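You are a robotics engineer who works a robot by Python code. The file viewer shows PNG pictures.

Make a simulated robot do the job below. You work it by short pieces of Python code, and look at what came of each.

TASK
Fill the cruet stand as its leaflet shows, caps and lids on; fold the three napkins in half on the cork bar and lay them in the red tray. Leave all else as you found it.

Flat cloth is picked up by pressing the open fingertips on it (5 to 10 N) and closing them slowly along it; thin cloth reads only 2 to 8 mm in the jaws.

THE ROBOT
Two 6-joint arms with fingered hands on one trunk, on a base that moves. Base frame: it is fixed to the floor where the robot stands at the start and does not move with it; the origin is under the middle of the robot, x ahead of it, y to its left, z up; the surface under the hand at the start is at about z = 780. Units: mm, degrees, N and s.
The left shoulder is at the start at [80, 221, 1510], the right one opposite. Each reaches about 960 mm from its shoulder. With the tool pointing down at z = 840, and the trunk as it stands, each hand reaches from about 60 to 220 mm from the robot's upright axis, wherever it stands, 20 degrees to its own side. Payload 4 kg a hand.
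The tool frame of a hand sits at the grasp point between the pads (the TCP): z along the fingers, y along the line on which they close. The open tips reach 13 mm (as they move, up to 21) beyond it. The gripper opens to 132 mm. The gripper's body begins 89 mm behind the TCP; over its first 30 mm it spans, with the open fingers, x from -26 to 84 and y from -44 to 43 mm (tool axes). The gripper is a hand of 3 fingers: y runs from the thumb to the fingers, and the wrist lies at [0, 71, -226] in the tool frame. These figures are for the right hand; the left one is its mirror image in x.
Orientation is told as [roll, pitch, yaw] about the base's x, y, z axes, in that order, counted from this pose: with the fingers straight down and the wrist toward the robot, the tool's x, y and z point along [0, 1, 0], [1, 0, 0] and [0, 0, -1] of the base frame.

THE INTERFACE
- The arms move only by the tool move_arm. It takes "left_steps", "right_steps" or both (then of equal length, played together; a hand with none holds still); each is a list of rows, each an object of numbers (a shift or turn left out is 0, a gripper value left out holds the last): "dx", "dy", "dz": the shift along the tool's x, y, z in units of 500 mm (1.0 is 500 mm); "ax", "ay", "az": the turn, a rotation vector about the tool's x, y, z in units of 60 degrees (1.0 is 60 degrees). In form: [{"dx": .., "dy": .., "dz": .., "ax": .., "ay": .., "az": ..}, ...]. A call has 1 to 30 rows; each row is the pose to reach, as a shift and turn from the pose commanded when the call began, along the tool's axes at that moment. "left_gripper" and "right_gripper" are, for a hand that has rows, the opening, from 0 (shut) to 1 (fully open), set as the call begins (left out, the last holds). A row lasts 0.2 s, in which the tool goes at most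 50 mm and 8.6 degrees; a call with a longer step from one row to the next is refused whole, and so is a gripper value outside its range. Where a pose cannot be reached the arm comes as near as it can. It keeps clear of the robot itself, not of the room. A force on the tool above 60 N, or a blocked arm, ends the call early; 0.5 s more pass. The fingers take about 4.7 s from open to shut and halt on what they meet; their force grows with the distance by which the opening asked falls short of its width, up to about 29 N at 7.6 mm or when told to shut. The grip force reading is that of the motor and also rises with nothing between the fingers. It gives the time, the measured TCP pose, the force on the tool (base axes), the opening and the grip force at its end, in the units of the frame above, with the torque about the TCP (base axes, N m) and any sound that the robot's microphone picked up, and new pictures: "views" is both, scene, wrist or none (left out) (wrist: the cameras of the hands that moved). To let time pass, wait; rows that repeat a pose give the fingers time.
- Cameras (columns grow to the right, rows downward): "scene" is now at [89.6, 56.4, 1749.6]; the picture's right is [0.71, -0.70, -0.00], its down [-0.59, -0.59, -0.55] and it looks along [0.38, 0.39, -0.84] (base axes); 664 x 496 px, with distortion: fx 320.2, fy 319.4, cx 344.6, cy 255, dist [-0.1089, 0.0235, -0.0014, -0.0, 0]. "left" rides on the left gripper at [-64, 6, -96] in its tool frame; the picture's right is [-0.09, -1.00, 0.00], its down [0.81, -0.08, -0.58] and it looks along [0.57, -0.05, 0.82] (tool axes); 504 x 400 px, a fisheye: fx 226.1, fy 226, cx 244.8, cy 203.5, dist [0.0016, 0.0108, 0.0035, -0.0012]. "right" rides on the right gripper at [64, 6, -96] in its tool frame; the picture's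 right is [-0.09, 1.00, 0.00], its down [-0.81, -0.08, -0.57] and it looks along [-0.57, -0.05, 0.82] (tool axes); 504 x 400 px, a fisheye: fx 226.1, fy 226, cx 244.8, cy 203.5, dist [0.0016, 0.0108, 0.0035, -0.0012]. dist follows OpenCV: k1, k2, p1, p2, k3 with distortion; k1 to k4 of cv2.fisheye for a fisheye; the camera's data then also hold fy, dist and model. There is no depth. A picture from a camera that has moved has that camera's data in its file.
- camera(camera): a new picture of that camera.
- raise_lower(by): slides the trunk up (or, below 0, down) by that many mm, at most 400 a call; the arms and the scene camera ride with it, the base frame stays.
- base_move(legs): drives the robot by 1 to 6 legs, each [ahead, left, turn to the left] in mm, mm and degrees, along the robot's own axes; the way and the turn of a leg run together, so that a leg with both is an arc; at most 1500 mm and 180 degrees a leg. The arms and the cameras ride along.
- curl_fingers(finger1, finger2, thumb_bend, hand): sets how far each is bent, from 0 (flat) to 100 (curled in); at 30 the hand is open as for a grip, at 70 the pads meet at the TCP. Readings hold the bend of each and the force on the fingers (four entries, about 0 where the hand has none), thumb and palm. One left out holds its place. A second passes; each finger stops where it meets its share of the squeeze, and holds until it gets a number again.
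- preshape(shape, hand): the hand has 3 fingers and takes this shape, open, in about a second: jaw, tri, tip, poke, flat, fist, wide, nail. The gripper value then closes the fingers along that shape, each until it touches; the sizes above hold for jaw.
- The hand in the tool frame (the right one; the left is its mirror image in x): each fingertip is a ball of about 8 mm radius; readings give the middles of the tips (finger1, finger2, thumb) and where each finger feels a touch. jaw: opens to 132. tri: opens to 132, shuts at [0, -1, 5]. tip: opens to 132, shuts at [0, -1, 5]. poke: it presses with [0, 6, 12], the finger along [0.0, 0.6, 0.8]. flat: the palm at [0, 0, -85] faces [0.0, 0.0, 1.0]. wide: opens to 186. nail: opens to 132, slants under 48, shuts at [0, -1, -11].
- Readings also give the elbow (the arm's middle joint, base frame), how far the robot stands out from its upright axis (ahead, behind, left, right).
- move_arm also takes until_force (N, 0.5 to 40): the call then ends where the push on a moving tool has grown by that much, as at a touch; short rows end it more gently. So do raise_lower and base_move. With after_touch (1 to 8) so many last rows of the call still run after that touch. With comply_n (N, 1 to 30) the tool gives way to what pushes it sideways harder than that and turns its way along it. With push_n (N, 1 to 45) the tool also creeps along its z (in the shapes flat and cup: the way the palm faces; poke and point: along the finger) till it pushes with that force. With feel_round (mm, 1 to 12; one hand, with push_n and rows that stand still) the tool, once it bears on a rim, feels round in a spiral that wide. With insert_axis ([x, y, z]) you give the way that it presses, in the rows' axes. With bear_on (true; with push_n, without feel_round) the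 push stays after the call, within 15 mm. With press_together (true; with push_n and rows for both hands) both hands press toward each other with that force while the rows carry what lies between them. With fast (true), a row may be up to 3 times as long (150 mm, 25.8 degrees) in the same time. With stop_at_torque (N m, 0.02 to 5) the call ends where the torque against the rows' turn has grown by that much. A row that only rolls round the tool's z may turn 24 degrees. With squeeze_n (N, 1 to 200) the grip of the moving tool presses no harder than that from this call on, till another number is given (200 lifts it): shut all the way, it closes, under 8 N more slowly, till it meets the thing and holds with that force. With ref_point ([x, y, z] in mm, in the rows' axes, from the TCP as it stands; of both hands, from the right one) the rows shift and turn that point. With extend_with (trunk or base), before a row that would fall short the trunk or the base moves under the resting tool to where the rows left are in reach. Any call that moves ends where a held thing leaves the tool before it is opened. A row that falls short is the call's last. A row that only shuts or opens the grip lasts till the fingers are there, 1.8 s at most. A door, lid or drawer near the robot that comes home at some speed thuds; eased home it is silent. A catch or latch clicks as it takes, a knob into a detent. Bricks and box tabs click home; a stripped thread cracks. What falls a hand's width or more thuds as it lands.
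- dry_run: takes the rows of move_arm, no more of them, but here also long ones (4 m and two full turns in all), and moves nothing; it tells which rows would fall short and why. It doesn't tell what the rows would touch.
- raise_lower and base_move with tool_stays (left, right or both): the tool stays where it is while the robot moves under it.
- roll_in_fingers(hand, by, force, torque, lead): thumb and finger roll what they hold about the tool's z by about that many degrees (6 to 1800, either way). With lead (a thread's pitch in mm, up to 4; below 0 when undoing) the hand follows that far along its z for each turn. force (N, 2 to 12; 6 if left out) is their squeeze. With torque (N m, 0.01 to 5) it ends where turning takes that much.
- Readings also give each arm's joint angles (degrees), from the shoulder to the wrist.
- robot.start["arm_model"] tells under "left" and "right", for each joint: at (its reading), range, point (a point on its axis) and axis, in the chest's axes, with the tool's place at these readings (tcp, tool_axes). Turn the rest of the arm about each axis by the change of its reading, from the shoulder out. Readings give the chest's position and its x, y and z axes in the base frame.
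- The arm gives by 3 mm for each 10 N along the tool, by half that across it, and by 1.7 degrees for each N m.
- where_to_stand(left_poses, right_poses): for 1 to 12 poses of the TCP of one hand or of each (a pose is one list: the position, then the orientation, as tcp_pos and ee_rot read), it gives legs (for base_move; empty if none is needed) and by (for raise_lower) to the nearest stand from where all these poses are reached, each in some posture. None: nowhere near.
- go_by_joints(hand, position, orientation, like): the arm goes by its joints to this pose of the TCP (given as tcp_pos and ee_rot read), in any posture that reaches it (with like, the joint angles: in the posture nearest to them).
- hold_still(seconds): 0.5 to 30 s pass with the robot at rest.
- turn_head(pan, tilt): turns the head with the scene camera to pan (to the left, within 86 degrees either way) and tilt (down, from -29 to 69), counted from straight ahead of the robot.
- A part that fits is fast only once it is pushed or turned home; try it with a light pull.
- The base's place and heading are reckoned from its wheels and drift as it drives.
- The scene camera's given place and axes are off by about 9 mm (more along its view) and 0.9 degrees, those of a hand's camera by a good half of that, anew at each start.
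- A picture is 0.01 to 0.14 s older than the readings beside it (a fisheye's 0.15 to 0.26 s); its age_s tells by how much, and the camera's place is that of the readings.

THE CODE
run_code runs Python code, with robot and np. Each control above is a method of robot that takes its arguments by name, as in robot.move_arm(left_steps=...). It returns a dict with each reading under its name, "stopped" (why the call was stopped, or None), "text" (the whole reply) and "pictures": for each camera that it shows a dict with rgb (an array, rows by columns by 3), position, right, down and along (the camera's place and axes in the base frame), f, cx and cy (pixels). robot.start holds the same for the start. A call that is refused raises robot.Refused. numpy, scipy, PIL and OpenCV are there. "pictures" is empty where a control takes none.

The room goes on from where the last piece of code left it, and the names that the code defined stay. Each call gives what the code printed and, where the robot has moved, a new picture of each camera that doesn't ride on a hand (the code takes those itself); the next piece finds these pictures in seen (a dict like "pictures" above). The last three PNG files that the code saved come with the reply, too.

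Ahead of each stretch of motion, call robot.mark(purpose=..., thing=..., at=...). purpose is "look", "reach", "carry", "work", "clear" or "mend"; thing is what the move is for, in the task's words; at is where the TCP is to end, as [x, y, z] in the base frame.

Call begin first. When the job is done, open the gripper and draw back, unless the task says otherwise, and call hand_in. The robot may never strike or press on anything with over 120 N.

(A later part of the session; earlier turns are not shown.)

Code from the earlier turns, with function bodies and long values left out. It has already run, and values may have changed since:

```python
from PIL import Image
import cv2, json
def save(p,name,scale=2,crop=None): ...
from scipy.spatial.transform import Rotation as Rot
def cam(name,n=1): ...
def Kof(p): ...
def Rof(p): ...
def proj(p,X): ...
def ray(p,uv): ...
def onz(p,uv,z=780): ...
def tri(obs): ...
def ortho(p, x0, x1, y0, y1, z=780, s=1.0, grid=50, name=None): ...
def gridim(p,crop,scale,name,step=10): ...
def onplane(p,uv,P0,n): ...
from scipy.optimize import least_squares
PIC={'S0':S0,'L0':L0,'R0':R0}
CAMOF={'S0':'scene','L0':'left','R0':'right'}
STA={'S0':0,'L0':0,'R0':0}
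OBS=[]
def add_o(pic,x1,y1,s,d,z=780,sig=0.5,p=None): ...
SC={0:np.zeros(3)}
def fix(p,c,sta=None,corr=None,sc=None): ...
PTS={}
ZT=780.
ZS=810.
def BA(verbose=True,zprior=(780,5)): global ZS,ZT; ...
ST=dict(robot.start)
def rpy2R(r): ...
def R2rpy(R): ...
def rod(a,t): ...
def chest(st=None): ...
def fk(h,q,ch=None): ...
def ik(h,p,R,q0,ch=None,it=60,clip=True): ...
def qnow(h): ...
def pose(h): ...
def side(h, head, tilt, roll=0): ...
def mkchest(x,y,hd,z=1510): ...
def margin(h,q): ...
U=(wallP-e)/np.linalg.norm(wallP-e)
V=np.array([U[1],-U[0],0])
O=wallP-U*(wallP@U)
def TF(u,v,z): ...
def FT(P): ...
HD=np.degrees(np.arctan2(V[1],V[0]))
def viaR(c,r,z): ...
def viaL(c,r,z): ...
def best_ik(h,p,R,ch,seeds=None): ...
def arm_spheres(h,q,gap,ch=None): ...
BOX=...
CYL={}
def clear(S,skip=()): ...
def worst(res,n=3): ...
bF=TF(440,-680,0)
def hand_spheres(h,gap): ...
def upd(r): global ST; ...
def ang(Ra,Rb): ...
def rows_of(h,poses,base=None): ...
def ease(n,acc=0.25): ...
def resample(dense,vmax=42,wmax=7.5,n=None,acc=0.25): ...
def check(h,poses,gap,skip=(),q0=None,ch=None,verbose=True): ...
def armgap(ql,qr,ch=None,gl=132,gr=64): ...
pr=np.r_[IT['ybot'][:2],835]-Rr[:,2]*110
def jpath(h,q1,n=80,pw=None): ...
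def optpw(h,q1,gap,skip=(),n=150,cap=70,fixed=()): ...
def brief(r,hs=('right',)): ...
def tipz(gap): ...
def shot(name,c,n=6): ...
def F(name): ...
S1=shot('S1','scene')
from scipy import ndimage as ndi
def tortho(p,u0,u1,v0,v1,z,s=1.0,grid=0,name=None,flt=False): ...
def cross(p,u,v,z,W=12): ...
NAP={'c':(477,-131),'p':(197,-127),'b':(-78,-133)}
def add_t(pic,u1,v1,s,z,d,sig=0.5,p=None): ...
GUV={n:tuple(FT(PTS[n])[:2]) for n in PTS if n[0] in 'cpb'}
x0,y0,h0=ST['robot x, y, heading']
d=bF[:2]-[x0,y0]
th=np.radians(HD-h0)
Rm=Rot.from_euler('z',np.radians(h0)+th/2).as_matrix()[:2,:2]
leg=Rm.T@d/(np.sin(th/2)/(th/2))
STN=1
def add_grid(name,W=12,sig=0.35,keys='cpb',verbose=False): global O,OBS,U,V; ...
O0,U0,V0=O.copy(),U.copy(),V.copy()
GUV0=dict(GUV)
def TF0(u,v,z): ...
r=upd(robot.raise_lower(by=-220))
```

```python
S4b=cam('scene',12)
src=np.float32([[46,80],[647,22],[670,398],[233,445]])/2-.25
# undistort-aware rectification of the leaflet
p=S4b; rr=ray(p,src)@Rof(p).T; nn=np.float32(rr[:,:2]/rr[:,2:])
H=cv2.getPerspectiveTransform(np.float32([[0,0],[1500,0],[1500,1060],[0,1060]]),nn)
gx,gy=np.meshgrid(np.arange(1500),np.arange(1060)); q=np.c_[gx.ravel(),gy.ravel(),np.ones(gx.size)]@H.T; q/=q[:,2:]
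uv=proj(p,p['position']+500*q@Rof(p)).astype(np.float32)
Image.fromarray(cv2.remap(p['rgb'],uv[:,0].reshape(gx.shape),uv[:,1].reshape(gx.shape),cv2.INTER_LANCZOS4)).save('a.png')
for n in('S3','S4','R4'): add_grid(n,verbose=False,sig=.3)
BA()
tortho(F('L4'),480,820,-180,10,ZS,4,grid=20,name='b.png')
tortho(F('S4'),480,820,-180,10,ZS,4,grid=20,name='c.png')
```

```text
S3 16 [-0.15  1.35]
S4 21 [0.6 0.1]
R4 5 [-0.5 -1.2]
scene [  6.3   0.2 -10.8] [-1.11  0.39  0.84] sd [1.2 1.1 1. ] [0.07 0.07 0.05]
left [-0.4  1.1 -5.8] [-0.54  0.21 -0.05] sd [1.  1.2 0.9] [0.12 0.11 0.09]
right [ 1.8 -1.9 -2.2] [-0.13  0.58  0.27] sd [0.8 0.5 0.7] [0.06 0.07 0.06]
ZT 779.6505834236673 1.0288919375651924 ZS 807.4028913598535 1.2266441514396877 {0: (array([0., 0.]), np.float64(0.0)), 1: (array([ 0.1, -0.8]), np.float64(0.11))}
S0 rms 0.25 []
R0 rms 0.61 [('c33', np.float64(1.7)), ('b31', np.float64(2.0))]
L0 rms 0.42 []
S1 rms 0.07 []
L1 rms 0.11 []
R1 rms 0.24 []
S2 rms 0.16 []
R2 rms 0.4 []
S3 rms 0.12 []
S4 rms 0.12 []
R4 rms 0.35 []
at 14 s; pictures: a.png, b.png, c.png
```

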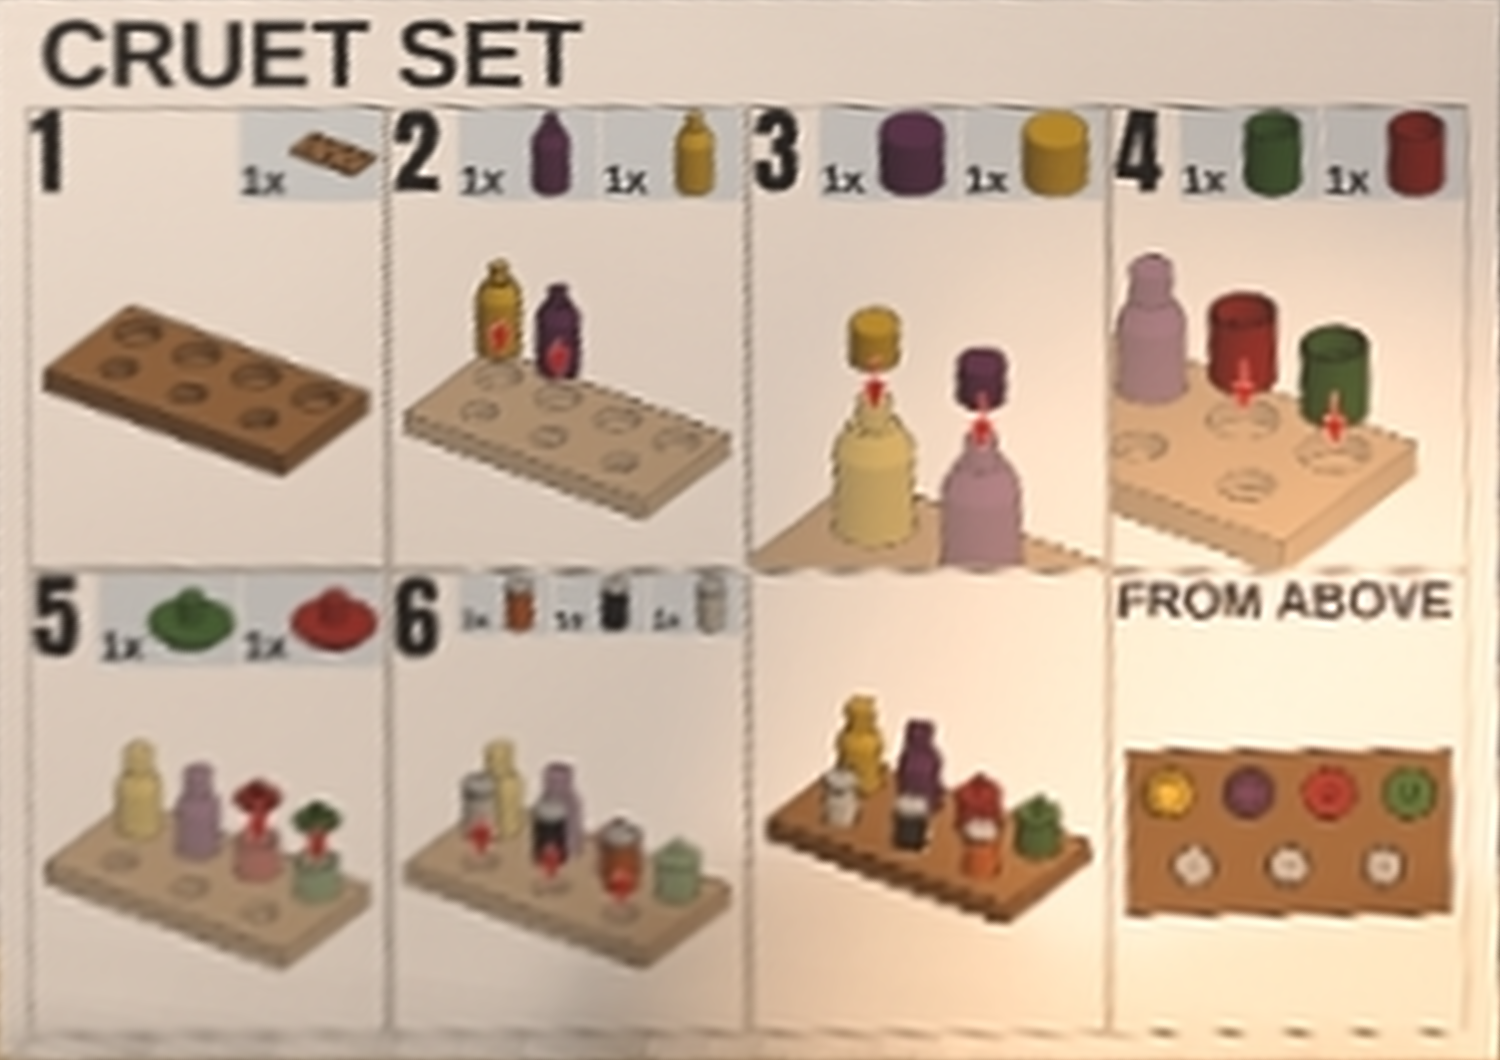

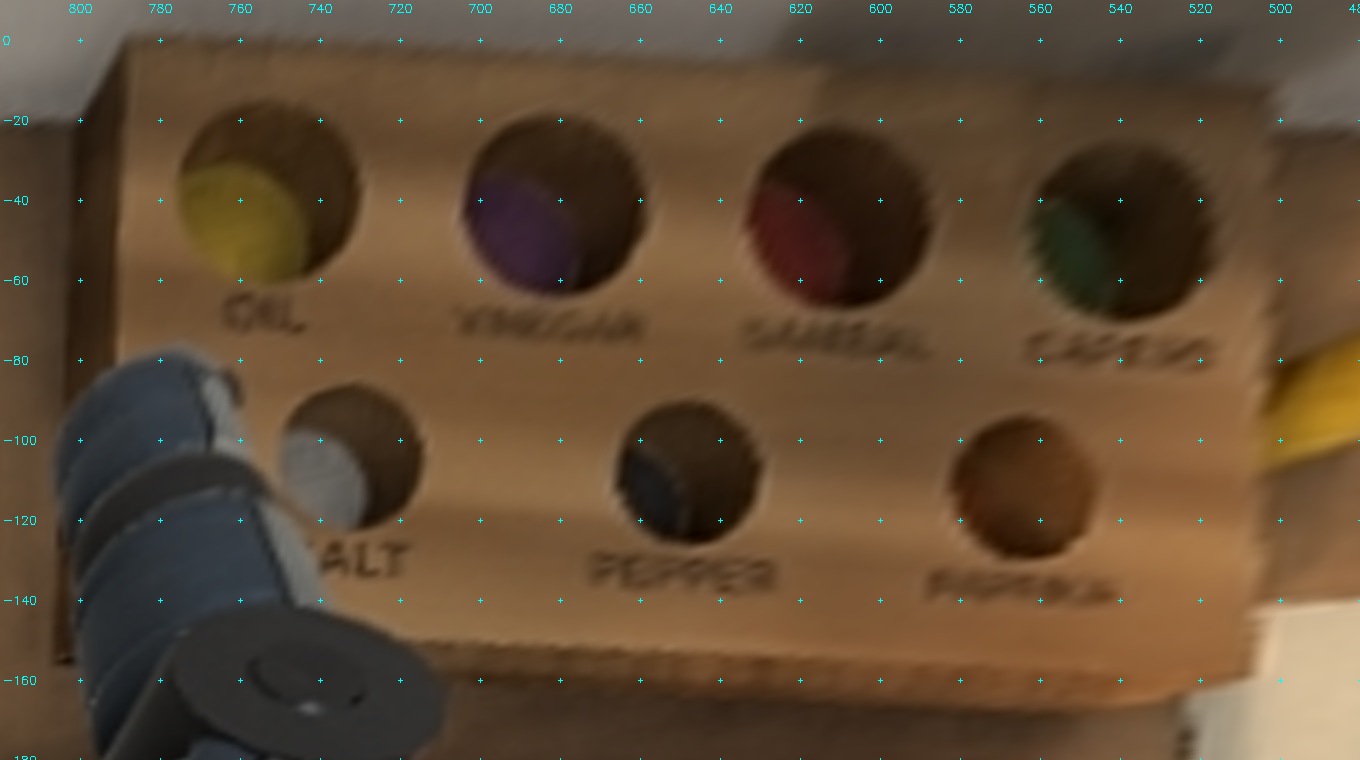

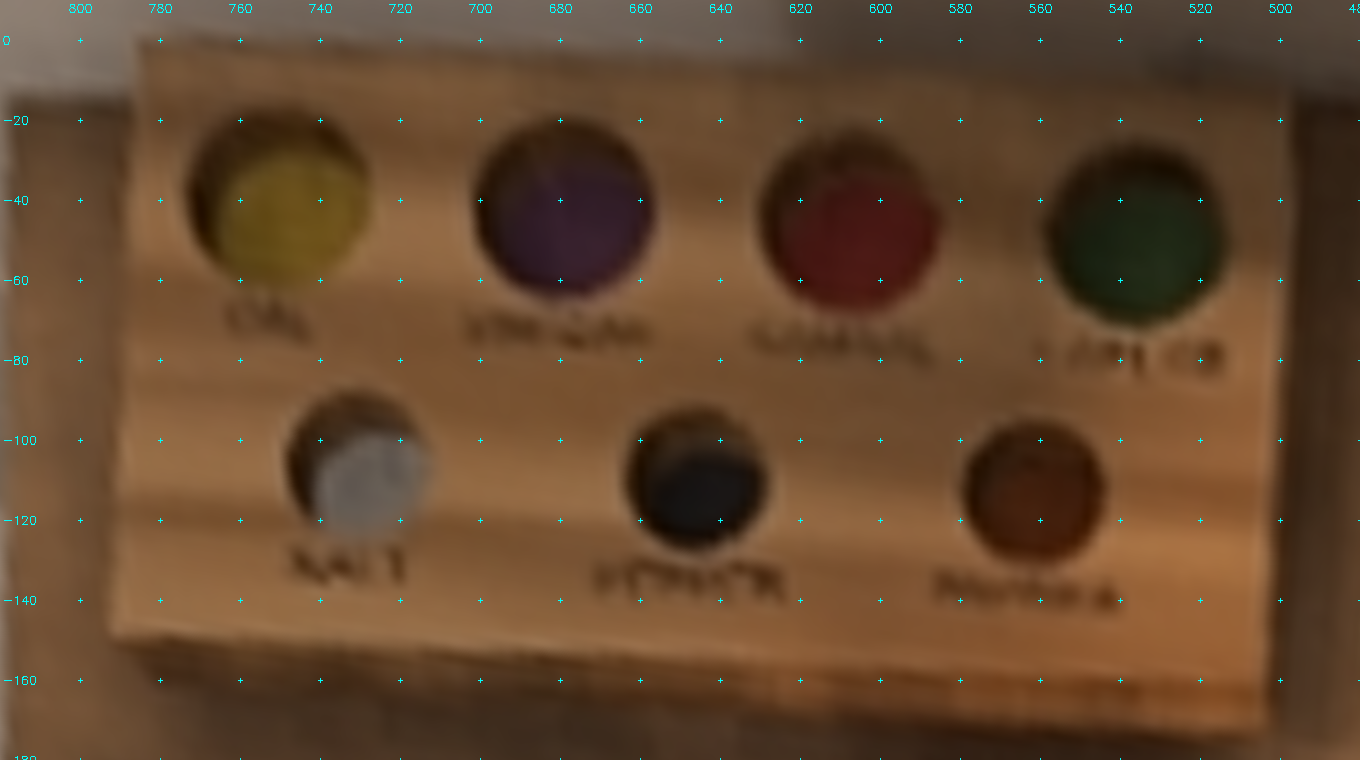

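```python
def prof(kind,d):
    if kind=='bot': r,h1,h2,r2,rn,H=d; return [(0,r),(h1,r),(h2,r2),(h2+.01,rn),(H,rn)]
    if kind in('jar','cap'): r,H=d; return [(0,r),(H,r)]
    if kind=='shk': r,h1,rc,H=d; return [(0,r),(h1,r),(h1+2,rc),(H,rc)]
    if kind=='lid': rp,hp,rd,hd,rk,H=d; return [(0,rp),(hp,rp),(hp+.01,rd),(hd,rd),(hd+.01,rk),(H,rk)]
def axisR(ab): return Rot.from_rotvec([ab[0],ab[1],0]).as_matrix()
def surf(P0,ab,pf,T):  # T rows: (segment, fraction, angle)
    pf=np.array(pf); i=T[:,0].astype(int); j=np.minimum(i+1,len(pf)-1); zr=pf[i]*(1-T[:,1:2])+pf[j]*T[:,1:2]
    return P0+np.c_[zr[:,1]*np.cos(T[:,2]),zr[:,1]*np.sin(T[:,2]),zr[:,0]]@axisR(ab).T
def outline(p,P0,ab,pf,toprim=False):
    pf=np.array(pf); c=(p['position']-P0)@axisR(ab); rho=np.hypot(c[0],c[1]); ph=np.arctan2(c[1],c[0]); T=[];T2=[]
    pxmm=p['f']/np.linalg.norm(c)
    for i,(z,r) in enumerate(pf):
        n=int(np.clip(2*np.pi*r*pxmm/1.5,16,90))
        for a in np.linspace(0,2*np.pi,n,endpoint=False): T.append((i,0,a));T2.append((i,0,a+.01))
        if i+1<len(pf) and pf[i+1][0]-z>1:
            k=(pf[i+1][1]-r)/(pf[i+1][0]-z); ca=(r+k*(c[2]-z))/rho
            if abs(ca)<1:
                for sg in(1,-1):
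                    for f in np.linspace(0.04,.96,max(3,int((pf[i+1][0]-z)*pxmm/2))): T.append((i,f,ph+sg*np.arccos(ca)));T2.append((i,f+.01,ph+sg*np.arccos(ca)))
    T=np.array(T);uv=proj(p,surf(P0,ab,pf,T));tg=proj(p,surf(P0,ab,pf,np.array(T2)))-uv;tg/=np.linalg.norm(tg,axis=1)[:,None]+1e-12;nr=np.c_[tg[:,1],-tg[:,0]]
    lo=np.floor(uv.min(0))-4;K=6;sz=((uv.max(0)-lo+4)*K).astype(int);m=np.zeros((sz[1],sz[0]),np.uint8);A=np.linspace(0,2*np.pi,72)
    for i in range(len(pf)-1):
        for f0 in np.arange(0,1,.2):
            q=proj(p,surf(P0,ab,pf,np.array([(i,f,a) for f in(f0,f0+.2) for a in A]))); cv2.fillConvexPoly(m,cv2.convexHull(np.round((q-lo)*K).astype(np.int32)),1)
    at=lambda q:ndi.map_coordinates(m,((q-lo)*K).T[::-1],order=0)
    a,b=at(uv+nr*.45),at(uv-nr*.45); nr[a>b]*=-1; keep=a!=b
    if toprim: keep|=(T[:,0]==len(pf)-1)
    return T[keep],uv[keep],nr[keep]
def edges(p,uv,nr,W,lin=True):
    s=np.arange(-W-2.5,W+2.51,.25); q=uv[:,None]+nr[:,None]*s[None,:,None]; im=p['rgb'].astype(np.float32)
    c=cv2.remap(im,q[...,0].astype(np.float32),q[...,1].astype(np.float32),cv2.INTER_CUBIC)
    g=np.linalg.norm(ndi.gaussian_filter1d(c,2.0,axis=1,order=1),axis=2)*4; gw=g*np.exp(-(s/(1.6*W))**2); gw[:,:10]=0;gw[:,-10:]=0
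    i=np.argmax(gw,1); k=np.arange(len(i))
    for _ in range(3): i=np.clip(i+(g[k,i+1]>g[k,i]).astype(int)-(g[k,i-1]>g[k,i]).astype(int),8,len(s)-9)
    den=g[k,i-1]-2*g[k,i]+g[k,i+1]; o=s[i]+.25*np.clip(.5*(g[k,i-1]-g[k,i+1])/np.where(den<-1e-6,den,-1e-6),-1,1)
    return o,g[k,i],c[k,np.maximum(i-8,0)],c[k,np.minimum(i+8,len(s)-1)]
def hue_ok(col,c):
    hsv=cv2.cvtColor(np.clip(c,0,255).astype(np.uint8)[None],cv2.COLOR_RGB2HSV)[0].astype(float); H,S=hsv[:,0]*2,hsv[:,1]/255
    d=lambda a:np.abs((H-a+180)%360-180)
    return dict(y=(d(43)<14)&(S>.42),p=(d(318)<32)&(S>.22),g=(d(95)<42)&(S>.22),r=(d(4)<13)&(S>.45),o=(d(22)<12)&(S>.6)).get(col,np.ones(len(c),bool))
def fingermask(p,uv,h,st):
    t,R=np.array(st[h+'_tcp_pos']),rpy2R(st[h+'_ee_rot']); ok=np.ones(len(uv),bool); r=ray(p,uv)
    for tip in st[h+'_fingertips']:
        tip=np.array(tip); kn=np.array([tip[0],np.sign(tip[1])*56,-47]); dp=tip*.55+kn*.45+[0,np.sign(tip[1])*4,3]
        for a,b,rad in[(tip,dp,10.5),(dp,kn,13),(kn,np.array([tip[0],np.sign(tip[1])*30,-85]),14)]:
            for f in np.linspace(0,1,6):
                c=t+R@(a*(1-f)+b*f)-p['position']; ok&=np.linalg.norm(np.cross(r,c),axis=1)>rad
    return ok
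PST={}
def fitobj(pics,kind,d0,P0,col=None,fd=(),fz=False,ft=False,ab0=(0,0),Ws=(4,3,2,1.5,1.2),show=None,toprim=False,sel=None,zsig=None,tsig=None):
    d0=np.array(d0,float); fd=list(fd); x=np.r_[P0,ab0,d0]; free=[0,1]+([2] if fz else [])+([3,4] if ft else [])+[5+i for i in fd]; xi=x.copy()
    ps=[F(n) for n in pics]
    for W in Ws:
        D=[]
        for n,p in zip(pics,ps):
            T,uv,nr=outline(p,x[:3],x[3:5],prof(kind,x[5:]),toprim); o,g,cin,cout=edges(p,uv,nr,W)
            ok=(g>4)&hue_ok(col,cin)&(np.abs(o)<W+.3)&(uv[:,0]>4)&(uv[:,1]>4)&(uv[:,0]<p['rgb'].shape[1]-4)&(uv[:,1]<p['rgb'].shape[0]-4)&(cout.max(1)>14)
            if n in PST and CAMOF[n]!='scene': ok&=fingermask(p,uv,CAMOF[n],PST[n])
            if sel is not None: ok&=sel(n,T,uv)
            D.append((p,T[ok],(uv+nr*o[:,None])[ok],nr[ok],np.minimum(g[ok]/15,1)))
        def res(y):
            z=x.copy(); z[free]=y
            return np.concatenate([((proj(p,surf(z[:3],z[3:5],prof(kind,z[5:]),T))-e)*nr).sum(1)*w/.3 for p,T,e,nr,w in D if len(T)]+[(z[5:]-xi[5:])/2,(z[:2]-xi[:2])/20,[(z[2]-xi[2])/(zsig or 10)],(z[3:5]-xi[3:5])/(tsig or .2)])
        s=least_squares(res,x[free],loss='cauchy',x_scale='jac'); x[free]=s.x
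    sd=np.sqrt(np.diag(np.linalg.pinv(s.jac.T@s.jac)))
    if show is not None:
        for n,(p,T,e,nr,w) in zip(pics,D):
            _,uv,_=outline(p,x[:3],x[3:5],prof(kind,x[5:]),toprim); c=(uv.min(0)+uv.max(0))/2; hw=(uv.max(0)-uv.min(0)).max()/2*1.25+3; K=show[0]/2/hw
            im=cv2.warpAffine(p['rgb'],np.float32([[1/K,0,c[0]-hw],[0,1/K,c[1]-hw]]),(show[0],show[0]),flags=cv2.INTER_CUBIC|cv2.WARP_INVERSE_MAP)
            for a in uv: cv2.circle(im,tuple(int(round(v)) for v in (a-c+hw)*K),1,(0,255,255),-1)
            for a in e: cv2.circle(im,tuple(int(round(v)) for v in (a-c+hw)*K),1,(0,0,255),-1)
            cv2.putText(im,n,(3,14),0,.5,(255,255,255),1); show.append(im)
    return dict(P=x[:3],ab=x[3:5],d=x[5:],n=[len(d[1]) for d in D],rms=float(np.median(np.abs(s.fun))*.3),sd=sd)
def sheet(show,name,cols=4):
    ims=show[1:]; ims+=[np.zeros_like(ims[0])]*(-len(ims)%cols); Image.fromarray(np.vstack([np.hstack(ims[i:i+cols]) for i in range(0,len(ims),cols)])).save(name)
def pr_(k,f): print(k,FT(f['P']),'tilt',np.degrees([f['ab']@V[:2],-f['ab']@U[:2]]).round(1)*[1,-1],'dims',f['d'].round(1),f['n'],'med',round(f['rms'],2),'sd',f['sd'].round(2))
# express everything in the present odometry frame
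s=SC[1]; Rz=Rot.from_euler('z',s[2]).as_matrix(); O=Rz.T@(O0-[s[0],s[1],0]);U=Rz.T@U0;V=Rz.T@V0
def F(name):
    q=fix(PIC[name],CAMOF[name],STA[name]); s=SC[STN]; Rz=Rot.from_euler('z',s[2]).as_matrix()
    q['position']=Rz.T@(q['position']-[s[0],s[1],0])
    for k in('right','down','along'): q[k]=Rz.T@q[k]
    return q
PST['R4']=dict(ST); ZT=779.8
sh_=[340]; OB={}
OB['ybot']=fitobj(['R4','R0','L0','S4'],'bot',[20,68,82,13,8,102],TF(228,-82,ZT),'y',fd=range(6),show=sh_); pr_('ybot',OB['ybot'])
OB['gjar']=fitobj(['R4','R0','L0','S4'],'jar',[20.5,58],TF(307,-72,ZT),'g',fd=range(2),show=sh_); pr_('gjar',OB['gjar'])
OB['salt']=fitobj(['R4','R0','S1','S4'],'shk',[16,56,16,66],TF(155,-90,ZT),None,fd=range(4),show=sh_); pr_('salt',OB['salt'])
OB['rlid']=fitobj(['R4','R0','S1','S4'],'lid',[17,6,21,10,6,28],TF(94,-81,ZT),'r',fd=range(1,6),show=sh_,toprim=True); pr_('rlid',OB['rlid'])
sheet(sh_,'a.png')
```

```text
ybot [227.  -76.8 779.8] tilt [ 0. -0.] dims [22.2 65.1 80.2 14.4  9.1 97.7] [164, 157, 123, 71] med 0.18 sd [0.11 0.04 0.04 0.24 0.66 0.39 0.08 0.2 ]
gjar [311.6 -66.4 779.8] tilt [ 0. -0.] dims [18.8 51.6] [60, 60, 66, 37] med 0.22 sd [0.26 0.09 0.07 0.35]
salt [154.3 -88.8 779.8] tilt [ 0. -0.] dims [17.  56.7 16.7 63.3] [100, 120, 60, 59] med 0.2 sd [0.11 0.1  0.07 0.9  0.1  0.22]
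rlid [ 96.3 -81.8 779.8] tilt [ 0. -0.] dims [17.   9.9 22.5 11.6  6.9 27.3] [107, 95, 70, 73] med 0.25 sd [0.16 0.2  0.47 0.08 0.37 0.11 0.3 ]
at 14 s; pictures: a.png
```

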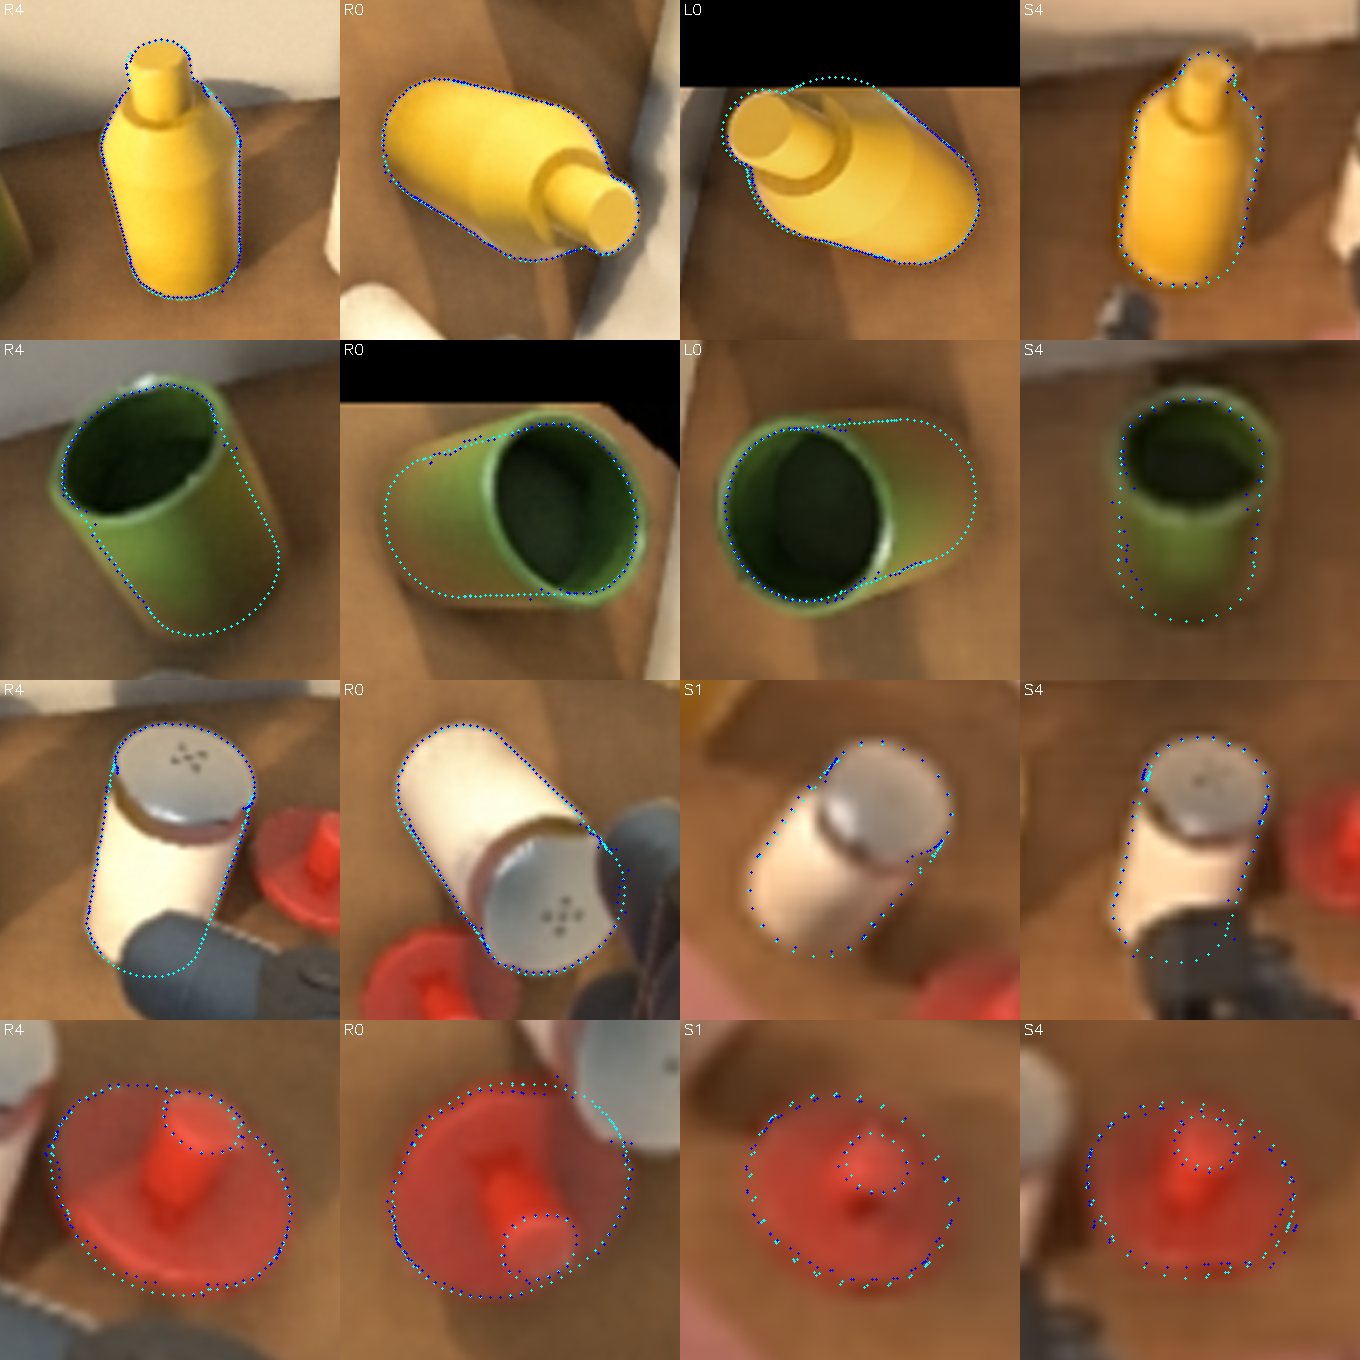

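```python
def toNow(P):
    s=SC[STN]; return Rot.from_euler('z',s[2]).as_matrix().T@(np.array(P)-[s[0],s[1],0])
def fitcirc(name,C,r,Ws=(3,2,1.2),fr=True,show=None,sel=None,dark=True,p=None):
    p=p or F(name); x=np.r_[C[:2],r]; A=np.linspace(0,2*np.pi,60,endpoint=False); cs=np.c_[np.cos(A),np.sin(A),0*A]
    f=lambda x,k=0:proj(p,np.r_[x[:2],C[2]]+(x[2]+k)*cs)
    for W in Ws:
        uv=f(x); tg=np.roll(uv,-1,0)-np.roll(uv,1,0); nr=np.c_[tg[:,1],-tg[:,0]]; nr/=np.linalg.norm(nr,axis=1)[:,None]; nr*=np.sign(((f(x,1)-uv)*nr).sum(1))[:,None]
        o,g,ci,co=edges(p,uv,nr,W); ok=(g>2.5)&(np.abs(o)<W+.3)&(co.max(1)>14)&(uv[:,0]>4)&(uv[:,1]>4)&(uv[:,0]<p['rgb'].shape[1]-4)&(uv[:,1]<p['rgb'].shape[0]-4)
        if dark: ok&=ci[:,0]<co[:,0]
        if name in PST and CAMOF[name]!='scene': ok&=fingermask(p,uv,CAMOF[name],PST[name])
        if sel is not None: ok&=sel(uv,ci,co)
        if ok.sum()<12: return None
        e=uv+nr*o[:,None]
        s=least_squares(lambda y:np.r_[((f(y)-e)*nr).sum(1)[ok]/.3,(y[2]-r)/(1 if fr else .01)],x,loss='cauchy'); x=s.x
    if show is not None:
        uv=f(x); c=(uv.min(0)+uv.max(0))/2; hw=(uv.max(0)-uv.min(0)).max()/2*1.25+3; K=show[0]/2/hw
        im=cv2.warpAffine(p['rgb'],np.float32([[1/K,0,c[0]-hw],[0,1/K,c[1]-hw]]),(show[0],show[0]),flags=cv2.INTER_CUBIC|cv2.WARP_INVERSE_MAP)
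        for a in uv: cv2.circle(im,tuple(int(round(v)) for v in (a-c+hw)*K),1,(0,255,255),-1)
        for a in e[ok]: cv2.circle(im,tuple(int(round(v)) for v in (a-c+hw)*K),1,(0,0,255),-1)
        cv2.putText(im,name,(3,14),0,.5,(255,255,255),1); show.append(im)
    return np.r_[x[:2],C[2]],x[2],int(ok.sum()),float(np.median(np.abs(s.fun))*.3)
WN=['Wyellow','Wpurple','Wred','Wgreen','Wsalt','Wpep','Wpap']
PST['L4']=dict(ST); PST['L0']=dict(robot.start); PST['R0']=dict(robot.start)
def add_wells(name,which=WN,sig=.3,show=None):
    global OBS
    out=[]
    for n in which:
        C=toNow(PTS[n]); r=fitcirc(name,C,23 if n in WN[:4] else 18,show=show)
        if r is None or r[2]<34 or r[3]>.3: continue
        OBS=[o for o in OBS if not(o[0]==name and o[1]==n)]; OBS.append((name,n,proj(F(name),r[0])[0],sig)); out.append(f'{n[1:4]} {(FT(r[0])-FT(C))[:2].round(1)} r{r[1]:.1f} n{r[2]}')
    print(name,out)
for n in('S1','S2','S3','S4','L0','L1','L4'): add_wells(n)
add_wells('R4',['Wgreen','Wred','Wpap'])
BA()
def reframe():
    global O,U,V
    s=SC[STN]; Rz=Rot.from_euler('z',s[2]).as_matrix(); O=Rz.T@(O0-[s[0],s[1],0]);U=Rz.T@U0;V=Rz.T@V0
reframe()
for n in WN: print(n,FT(toNow(PTS[n])))
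```

```text
S1 ['yel [-0.6  1.3] r22.7 n59', 'pur [0.  0.6] r22.4 n60', 'red [-0.2 -0.3] r22.4 n60', 'gre [-0.3 -0.2] r22.5 n60', 'pep [-0.4  0.4] r17.7 n60', 'pap [-0.7 -0.4] r17.7 n60']
S2 ['yel [-0.6  1.5] r22.9 n59', 'pur [-0.3  0.7] r22.7 n60', 'red [-0.5  0.5] r22.9 n60', 'gre [-0.7 -0.1] r22.7 n60', 'sal [-0.5  0. ] r18.2 n60', 'pep [-0.6  0. ] r18.0 n60', 'pap [-0.6 -0.4] r17.3 n60']
S3 ['yel [-1.1  1.6] r23.0 n60', 'pur [-0.6  0.5] r22.6 n60', 'red [-0.5  0.6] r22.7 n60', 'gre [-0.6  0. ] r22.6 n60', 'sal [-1.1 -0.5] r18.0 n60', 'pep [-0.8 -0.3] r17.8 n60', 'pap [-1.1 -0.1] r17.7 n60']
S4 ['yel [-1.5  0.6] r23.0 n57', 'pur [-0.9  0.2] r22.7 n60', 'red [-0.4 -0.4] r22.6 n60', 'gre [-0.6 -0.9] r22.8 n60', 'sal [-1.5 -1.3] r18.4 n58', 'pep [-1.  -0.8] r17.7 n60', 'pap [-1.  -0.8] r17.9 n60']
L0 ['yel [4.6 2.7] r22.1 n58', 'pur [2.2 1.5] r22.3 n60', 'red [0.7 1. ] r22.7 n60', 'gre [-0.5  0.3] r22.9 n60', 'sal [3.7 0.2] r17.2 n60', 'pep [1.2 0.2] r17.7 n60', 'pap [-0.2 -0.4] r17.9 n60']
L1 ['yel [-0.2  1.3] r23.0 n57', 'pur [0.2 0.3] r22.5 n60', 'red [0.2 0. ] r22.8 n60', 'gre [ 0.2 -0.3] r22.7 n60', 'sal [0.2 0.2] r18.1 n60', 'pep [0.3 0.1] r17.8 n60', 'pap [ 0.3 -0.4] r17.7 n60']
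L4 ['yel [0.9 1.8] r22.9 n53', 'pur [1.4 1. ] r22.8 n60', 'red [2.  0.6] r22.8 n60', 'gre [2.9 0. ] r22.7 n60', 'sal [0.6 0.9] r18.2 n49', 'pep [0.9 0.6] r18.0 n60', 'pap [1.4 0.2] r17.9 n60']
R4 ['gre [-3.6 -2. ] r22.7 n60', 'red [-4.5 -1.8] r22.4 n60', 'pap [-4.4 -2. ] r17.6 n60']
scene [  6.5  -0.3 -12.3] [-1.07  0.39  0.89] sd [1.1 0.9 0.7] [0.05 0.06 0.04]
left [-2.4  1.4 -4.4] [-0.34  0.39  0.02] sd [0.7 0.9 0.6] [0.09 0.07 0.08]
right [ 3.  -2.7 -2. ] [-0.12  0.52  0.37] sd [0.6 0.4 0.5] [0.06 0.06 0.04]
ZT 778.3769079362136 0.7954993235763206 ZS 805.326730207964 0.709235916427278 {0: (array([0., 0.]), np.float64(0.0)), 1: (array([0.5, 0.5]), np.float64(0.1))}
S0 rms 0.26 []
R0 rms 0.62 [('b31', np.float64(1.8))]
L0 rms 0.37 []
S1 rms 0.09 []
L1 rms 0.14 []
R1 rms 0.22 []
S2 rms 0.14 []
R2 rms 0.4 []
S3 rms 0.15 []
S4 rms 0.12 []
R4 rms 0.44 []
L4 rms 0.11 []
Wyellow [754.3 -36.8 805.3]
Wpurple [682.3 -40.1 805.4]
Wred [610.2 -43.3 805.3]
Wgreen [538.  -46.4 805.3]
Wsalt [ 734.2 -104.1  805.4]
Wpep [ 649.  -107.6  805.4]
Wpap [ 564.  -111.5  805.3]
at 14 s; pictures: none, as the robot has not moved
```

```python
t,R=pose('right'); p=F('R4')
for nm,uv,x in [('thumb PIP',(188,525),9),('f1 DIP',(703,348),20),('f1 PIP',(792,440),21),('PIP edge',(838,447),21),('PIP edge',(748,432),21),('DIP edge',(736,353),20),('DIP edge',(670,345),20),('thumb DIP',(292,450),0),('link out',(828,560),12),('link in',(700,560),12)]:
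    P=onplane(p,[np.array(uv)/2-.25],t+R[:,0]*x,R[:,0])[0]; print(nm,((P-t)@R).round(1))
ZT=778.6
sh_=[270]
PST['R1']=dict(right_tcp_pos=[1e4,0,0],right_ee_rot=[0,0,0],right_fingertips=ST['right_fingertips'])
BOT=[22,65,80,14,9,98];JAR=[22,53];SHK=[17,57,17,63];LID=[18.5,7,22,11,6.7,28];CAP=[12.5,24]
for k,pics,kind,d,P,col,fd in [('ybot',['R4','S4'],'bot',BOT,TF(227,-77,ZT),'y',range(6)),('salt',['R4','S4'],'shk',SHK,TF(154,-89,ZT),None,(0,3)),('pbot',['R4','S4','R1','S1'],'bot',BOT,TF(0,-48,ZT),'p',range(6)),('pep',['R4','S4','L0','S1'],'shk',SHK,TF(399,-95,ZT),None,()),('ycap',['S4','S3','S1','L1'],'cap',CAP,TF(453,-80,ZT),'y',(0,1)),('pcap',['S4','S3','S0'],'cap',CAP,TF(-287,-51,ZT),'p',(0,1)),('pap',['S4','S1','R1'],'shk',SHK,TF(-139,-104,ZT),None,()),('glid',['S4','R1'],'lid',LID,TF(-70,-76,ZT),'g',())]:
    OB[k]=fitobj(pics,kind,d,P,col,fd=fd,show=sh_); pr_(k,OB[k])
for k,P,pics in[('gjar',TF(311,-66,ZT+53),['R4','S4','L0','R0']),('rjar',TF(-211,-64,ZT+53),['S4','S0'])]:
    for n in pics:
        r=fitcirc(n,P,19,show=sh_,dark=False); print(k,n,r and (FT(r[0]),r[1:]))
sheet(sh_,'a.png',5)
```

```text
thumb PIP [  9.  -58.2 -47.1]
f1 DIP [ 20.   53.1 -13.4]
f1 PIP [ 21.   55.9 -47.6]
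PIP edge [ 21.   64.3 -50.9]
PIP edge [ 21.   48.5 -44.2]
DIP edge [ 20.   60.3 -16.4]
DIP edge [ 20.   45.8 -11.2]
thumb DIP [  0.  -48.  -13.1]
link out [ 12.   56.5 -66.5]
link in [ 12.   35.1 -61.4]
ybot [226.9 -74.  778.6] tilt [ 0. -0.] dims [22.5 64.8 80.2 14.3  9.1 97.7] [164, 72] med 0.12 sd [0.15 0.05 0.06 0.29 0.66 0.42 0.11 0.27]
salt [153.3 -86.3 778.6] tilt [ 0. -0.] dims [17.4 57.  17.  62.6] [102, 58] med 0.16 sd [0.29 0.22 0.08 0.31]
pbot [ -3.4 -44.  778.6] tilt [ 0. -0.] dims [20.  65.5 82.4 13.   8.8 97.7] [56, 9, 28, 6] med 0.24 sd [0.21 0.24 0.21 0.63 0.9  0.62 0.15 0.36]
pep [402.4 -92.9 778.6] tilt [ 0. -0.] dims [17. 57. 17. 63.] [118, 59, 124, 57] med 0.43 sd [0.09 0.1 ]
ycap [457.2 -76.7 778.6] tilt [ 0. -0.] dims [12.8 25.3] [26, 23, 26, 36] med 0.12 sd [0.29 0.18 0.17 0.73]
pcap [-293.6  -46.5  778.6] tilt [ 0. -0.] dims [ 6.8 12.4] [10, 8, 16] med 0.27 sd [0.79 0.77 0.46 1.37]
pap [-140.5 -100.5  778.6] tilt [ 0. -0.] dims [17. 57. 17. 63.] [58, 55, 98] med 0.22 sd [0.17 0.1 ]
glid [-71.5 -73.1 778.6] tilt [ 0. -0.] dims [18.5  7.  22.  11.   6.7 28. ] [47, 65] med 0.19 sd [0.19 0.19]
gjar R4 (array([311.5, -65.6, 831.6]), (np.float64(18.89657418388281), 60, 0.1427717272799216))
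gjar S4 (array([312.3, -65.1, 831.6]), (np.float64(18.32655107239416), 60, 0.08910649741574089))
gjar L0 (array([312. , -65.7, 831.6]), (np.float64(18.988573645677523), 60, 0.13268758761558921))
gjar R0 (array([311.9, -65.6, 831.6]), (np.float64(18.865629931575867), 60, 0.1551382075893967))
rjar S4 (array([-219.6,  -56.8,  831.6]), (np.float64(17.970404434050984), 59, 0.09910103487599783))
rjar S0 (array([-219.2,  -57.6,  831.6]), (np.float64(18.44418948808889), 60, 0.07748004437842868))
at 14 s; pictures: a.png
```

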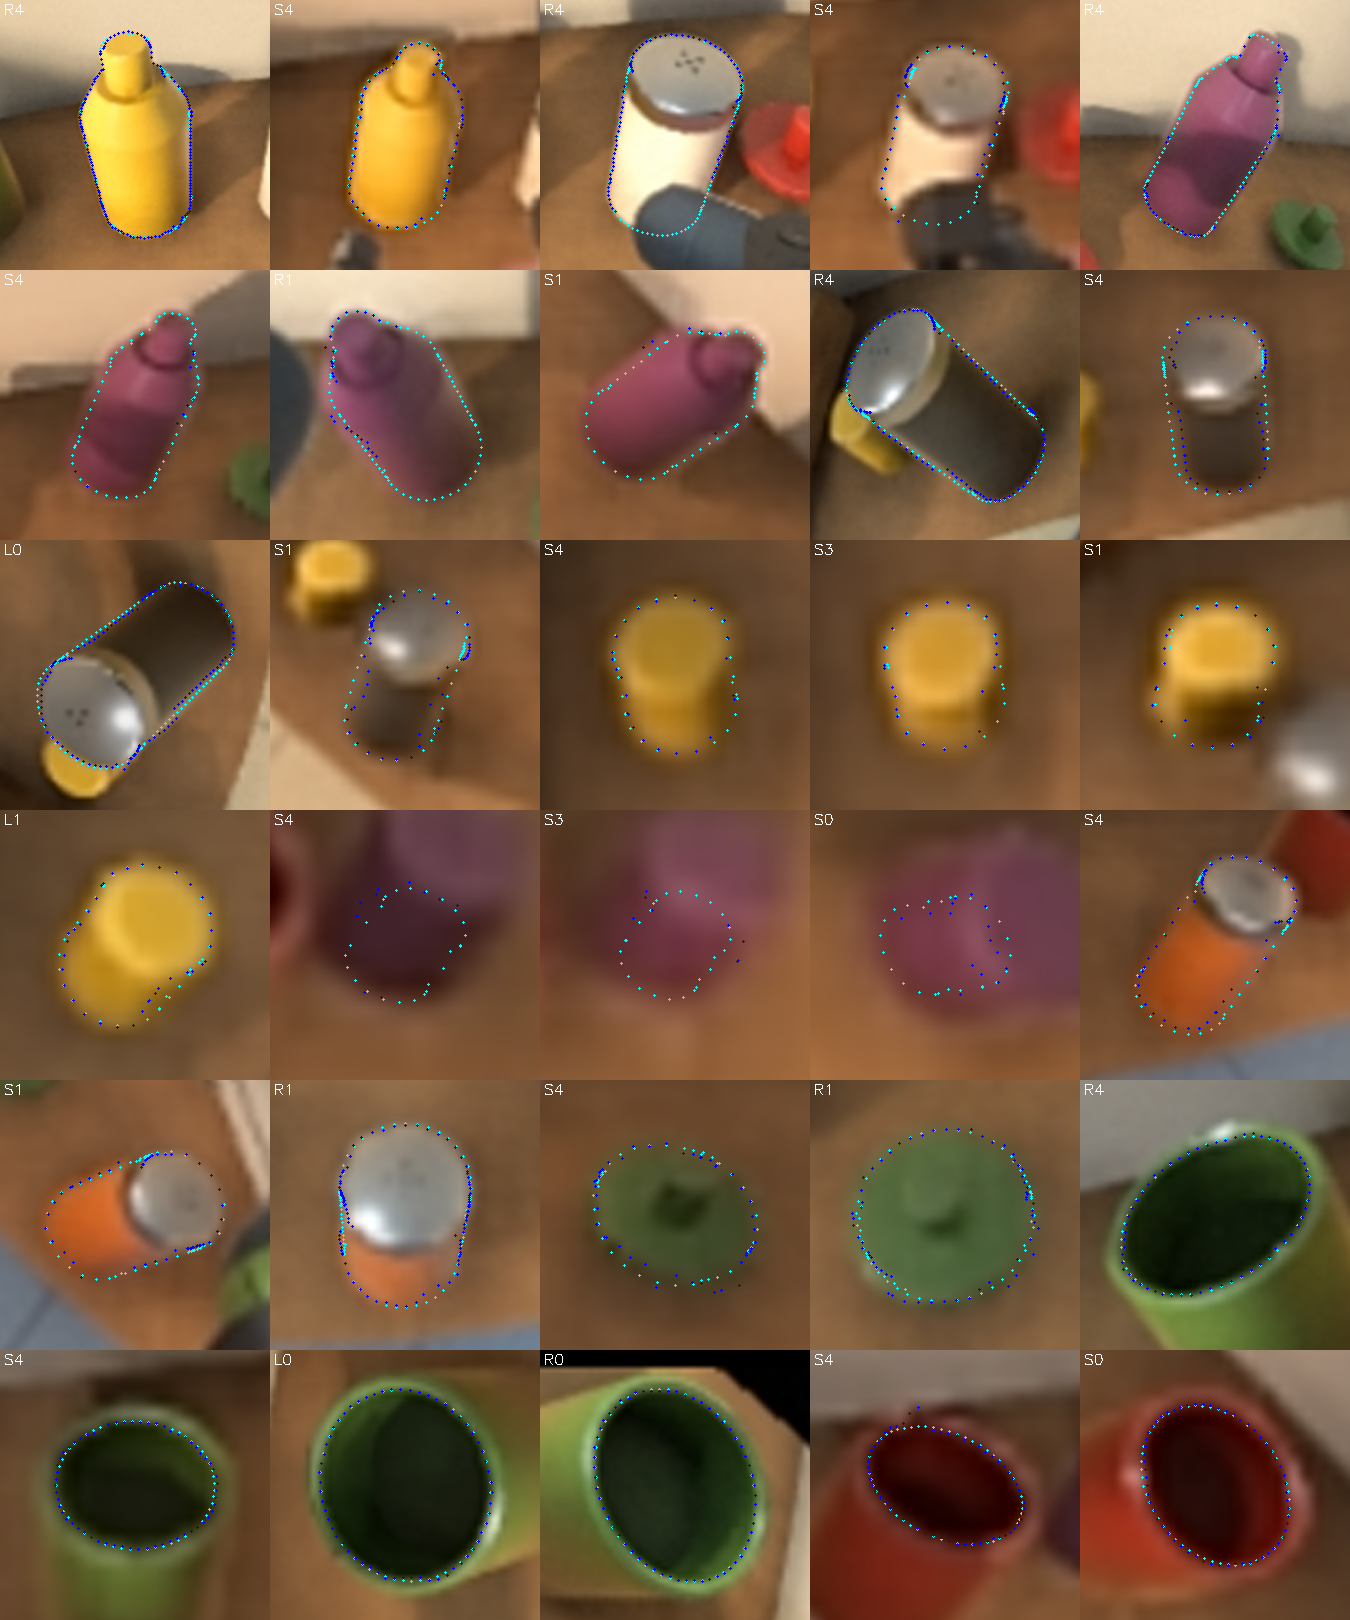

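```python
def hue_ok(col,c):
    hsv=cv2.cvtColor(np.clip(c,0,255).astype(np.uint8)[None],cv2.COLOR_RGB2HSV)[0].astype(float); H,S=hsv[:,0]*2,hsv[:,1]/255
    d=lambda a:np.abs((H-a+180)%360-180)
    return dict(y=(d(43)<14)&(S>.42),p=(d(322)<42)&(S>.2),g=(d(92)<48)&(S>.2),r=(d(4)<14)&(S>.45),o=(d(22)<12)&(S>.6)).get(col,np.ones(len(c),bool))
OB['pcap']=fitobj(['S4','S3','S0'],'cap',[12.8,25],TF(-296,-44,ZT),'p'); pr_('pcap',OB['pcap'])
OB['pbot']=fitobj(['R4','S4','R1','S1'],'bot',BOT,TF(-3,-44,ZT),'p',fd=range(6)); pr_('pbot',OB['pbot'])
OB['rlid']=fitobj(['R4','R0','S4'],'lid',LID,TF(96,-81,ZT),'r'); pr_('rlid',OB['rlid'])
OB['gjar']=dict(P=TF(311.8,-65.6,ZT)); OB['rjar']=dict(P=TF(-219.4,-57.2,ZT))
for k,r,zt in[('ybot',22,85),('pbot',22,85),('gjar',22,53),('rjar',22,53),('salt',17,63),('pep',17,63),('pap',17,63),('rlid',22,12),('glid',22,12),('ycap',13,25),('pcap',13,25)]:
    f=FT(OB[k]['P']); CYL[k]=[f[0],f[1],r,ZT+zt]
    if 'bot' in k: CYL[k+'N']=[f[0],f[1],10,ZT+98]
    if 'lid' in k: CYL[k+'N']=[f[0],f[1],7,ZT+29]
S4f=F('S4'); print(FT(onz(S4f,[[1105/2,454/2],[1249/2,670/2],[316/2,833/2],[359/2,547/2]],ZT)), FT(onplane(S4f,[[1200/2,335/2],[1320/2,165/2]],TF(0,5,0),V)))
BOX['side']=[-600,-375,-900,100,0,2500]; BOX['wall'][2]=2; BOX['stand']=[500,793,-160,0,779,806]; BOX['shelf']=[352,835,-138,0,1104,1124]
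def fing(gap):
    y=gap/2+8; return np.array([y,5.]),np.array([np.interp(y,[8,30,41,74],[25,43,52,68]),np.interp(y,[8,41,74],[-8,-13,-18])]),np.array([np.interp(y,[8,41],[47,57]),np.interp(y,[8,41],[-38,-47])])
def hand_spheres(h,gap):
    s=1 if h=='right' else -1; S=[]; a,b,c=fing(gap); d=np.array([26,-85.])
    for x,sg in((12,1),(-12,1),(0,-1)):
        for q,r in[(a,8),((a+b)/2,8.3),(b,9),(b*.67+c*.33,9),(b*.33+c*.67,9.5),(c,11),(c*.6+d*.4,11),(c*.25+d*.75,12)]: S.append((x,sg*q[0],q[1],r))
    S+=[(0,18,-105,29),(0,-18,-105,29),(0,0,-138,38),(0,26,-172,38),(0,50,-200,36),(s*64,6,-98,26),(s*58,6,-125,26)]
    return np.array(S,float)
def gpose(P,hh,hd,tl,h='right',roll=0):
    R=side(h,HD+hd,tl,roll); return np.array(P)+[0,0,hh]-5*R[:,2],R
def scan(P,hh,gap,hds,tls,skip,h='right'):
    for tl in tls:
        s=f'tilt {tl}'
        for hd in hds:
            p,R=gpose(P,hh,hd,tl,h); q,e=ik(h,p,R,(0,20,70,50,-45,50))
            s+=f' | {hd}: '+(f"j6 {q[4]:.0f} m{margin(h,q):.0f} {worst(clear(arm_spheres(h,q,gap)+np.r_[p-fk(h,q)[0],0],skip),2)}" if e<1 else 'no')
        print(s)
WP={n:toNow(PTS[n]) for n in WN}; ZF=ZS-18.5
scan(OB['ybot']['P'],50,58,(-20,-10,0),(50,60),('ybot','ybotN'))
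scan(np.r_[WP['Wyellow'][:2],ZF],50,58,(0,10,20),(50,60),())
```

```text
pcap [-295.2  -41.6  778.6] tilt [ 0. -0.] dims [12.8 25. ] [25, 23, 25] med 0.19 sd [0.31 0.37]
pbot [ -3.  -43.9 778.6] tilt [ 0. -0.] dims [21.1 64.6 82.8 13.2  8.7 98.2] [111, 66, 54, 49] med 0.29 sd [0.12 0.17 0.1  0.56 0.4  0.27 0.15 0.3 ]
rlid [ 94.8 -79.9 778.6] tilt [ 0. -0.] dims [18.5  7.  22.  11.   6.7 28. ] [84, 80, 50] med 0.42 sd [0.11 0.13]
[[-3.679e+02  1.000e-01  7.786e+02]
 [-3.648e+02 -3.944e+02  7.786e+02]
 [ 8.341e+02 -3.922e+02  7.786e+02]
 [ 8.338e+02  6.700e+00  7.786e+02]] [[-391.6    5.  1022. ]
 [-386.3    5.  1262.9]]
tilt 50 | -20: j6 -54 m34 [('gjar', 6), ('salt', 7)] | -10: j6 -63 m35 [('salt', 3), ('gjar', 8)] | 0: j6 -73 m37 [('salt', 0), ('gjar', 13)]
tilt 60 | -20: j6 -41 m36 [('gjar', 5), ('salt', 8)] | -10: j6 -52 m36 [('salt', 3), ('gjar', 7)] | 0: j6 -64 m39 [('salt', 0), ('gjar', 13)]
tilt 50 | 0: j6 -31 m49 [('stand', 14), ('wall', 23)] | 10: j6 -34 m56 [('stand', 14), ('wall', 17)] | 20: j6 -40 m58 [('wall', 11), ('stand', 14)]
tilt 60 | 0: j6 -21 m41 [('stand', 12), ('wall', 25)] | 10: j6 -23 m56 [('stand', 12), ('wall', 18)] | 20: j6 -30 m59 [('stand', 12), ('wall', 12)]
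at 14 s; pictures: none, as the robot has not moved
```

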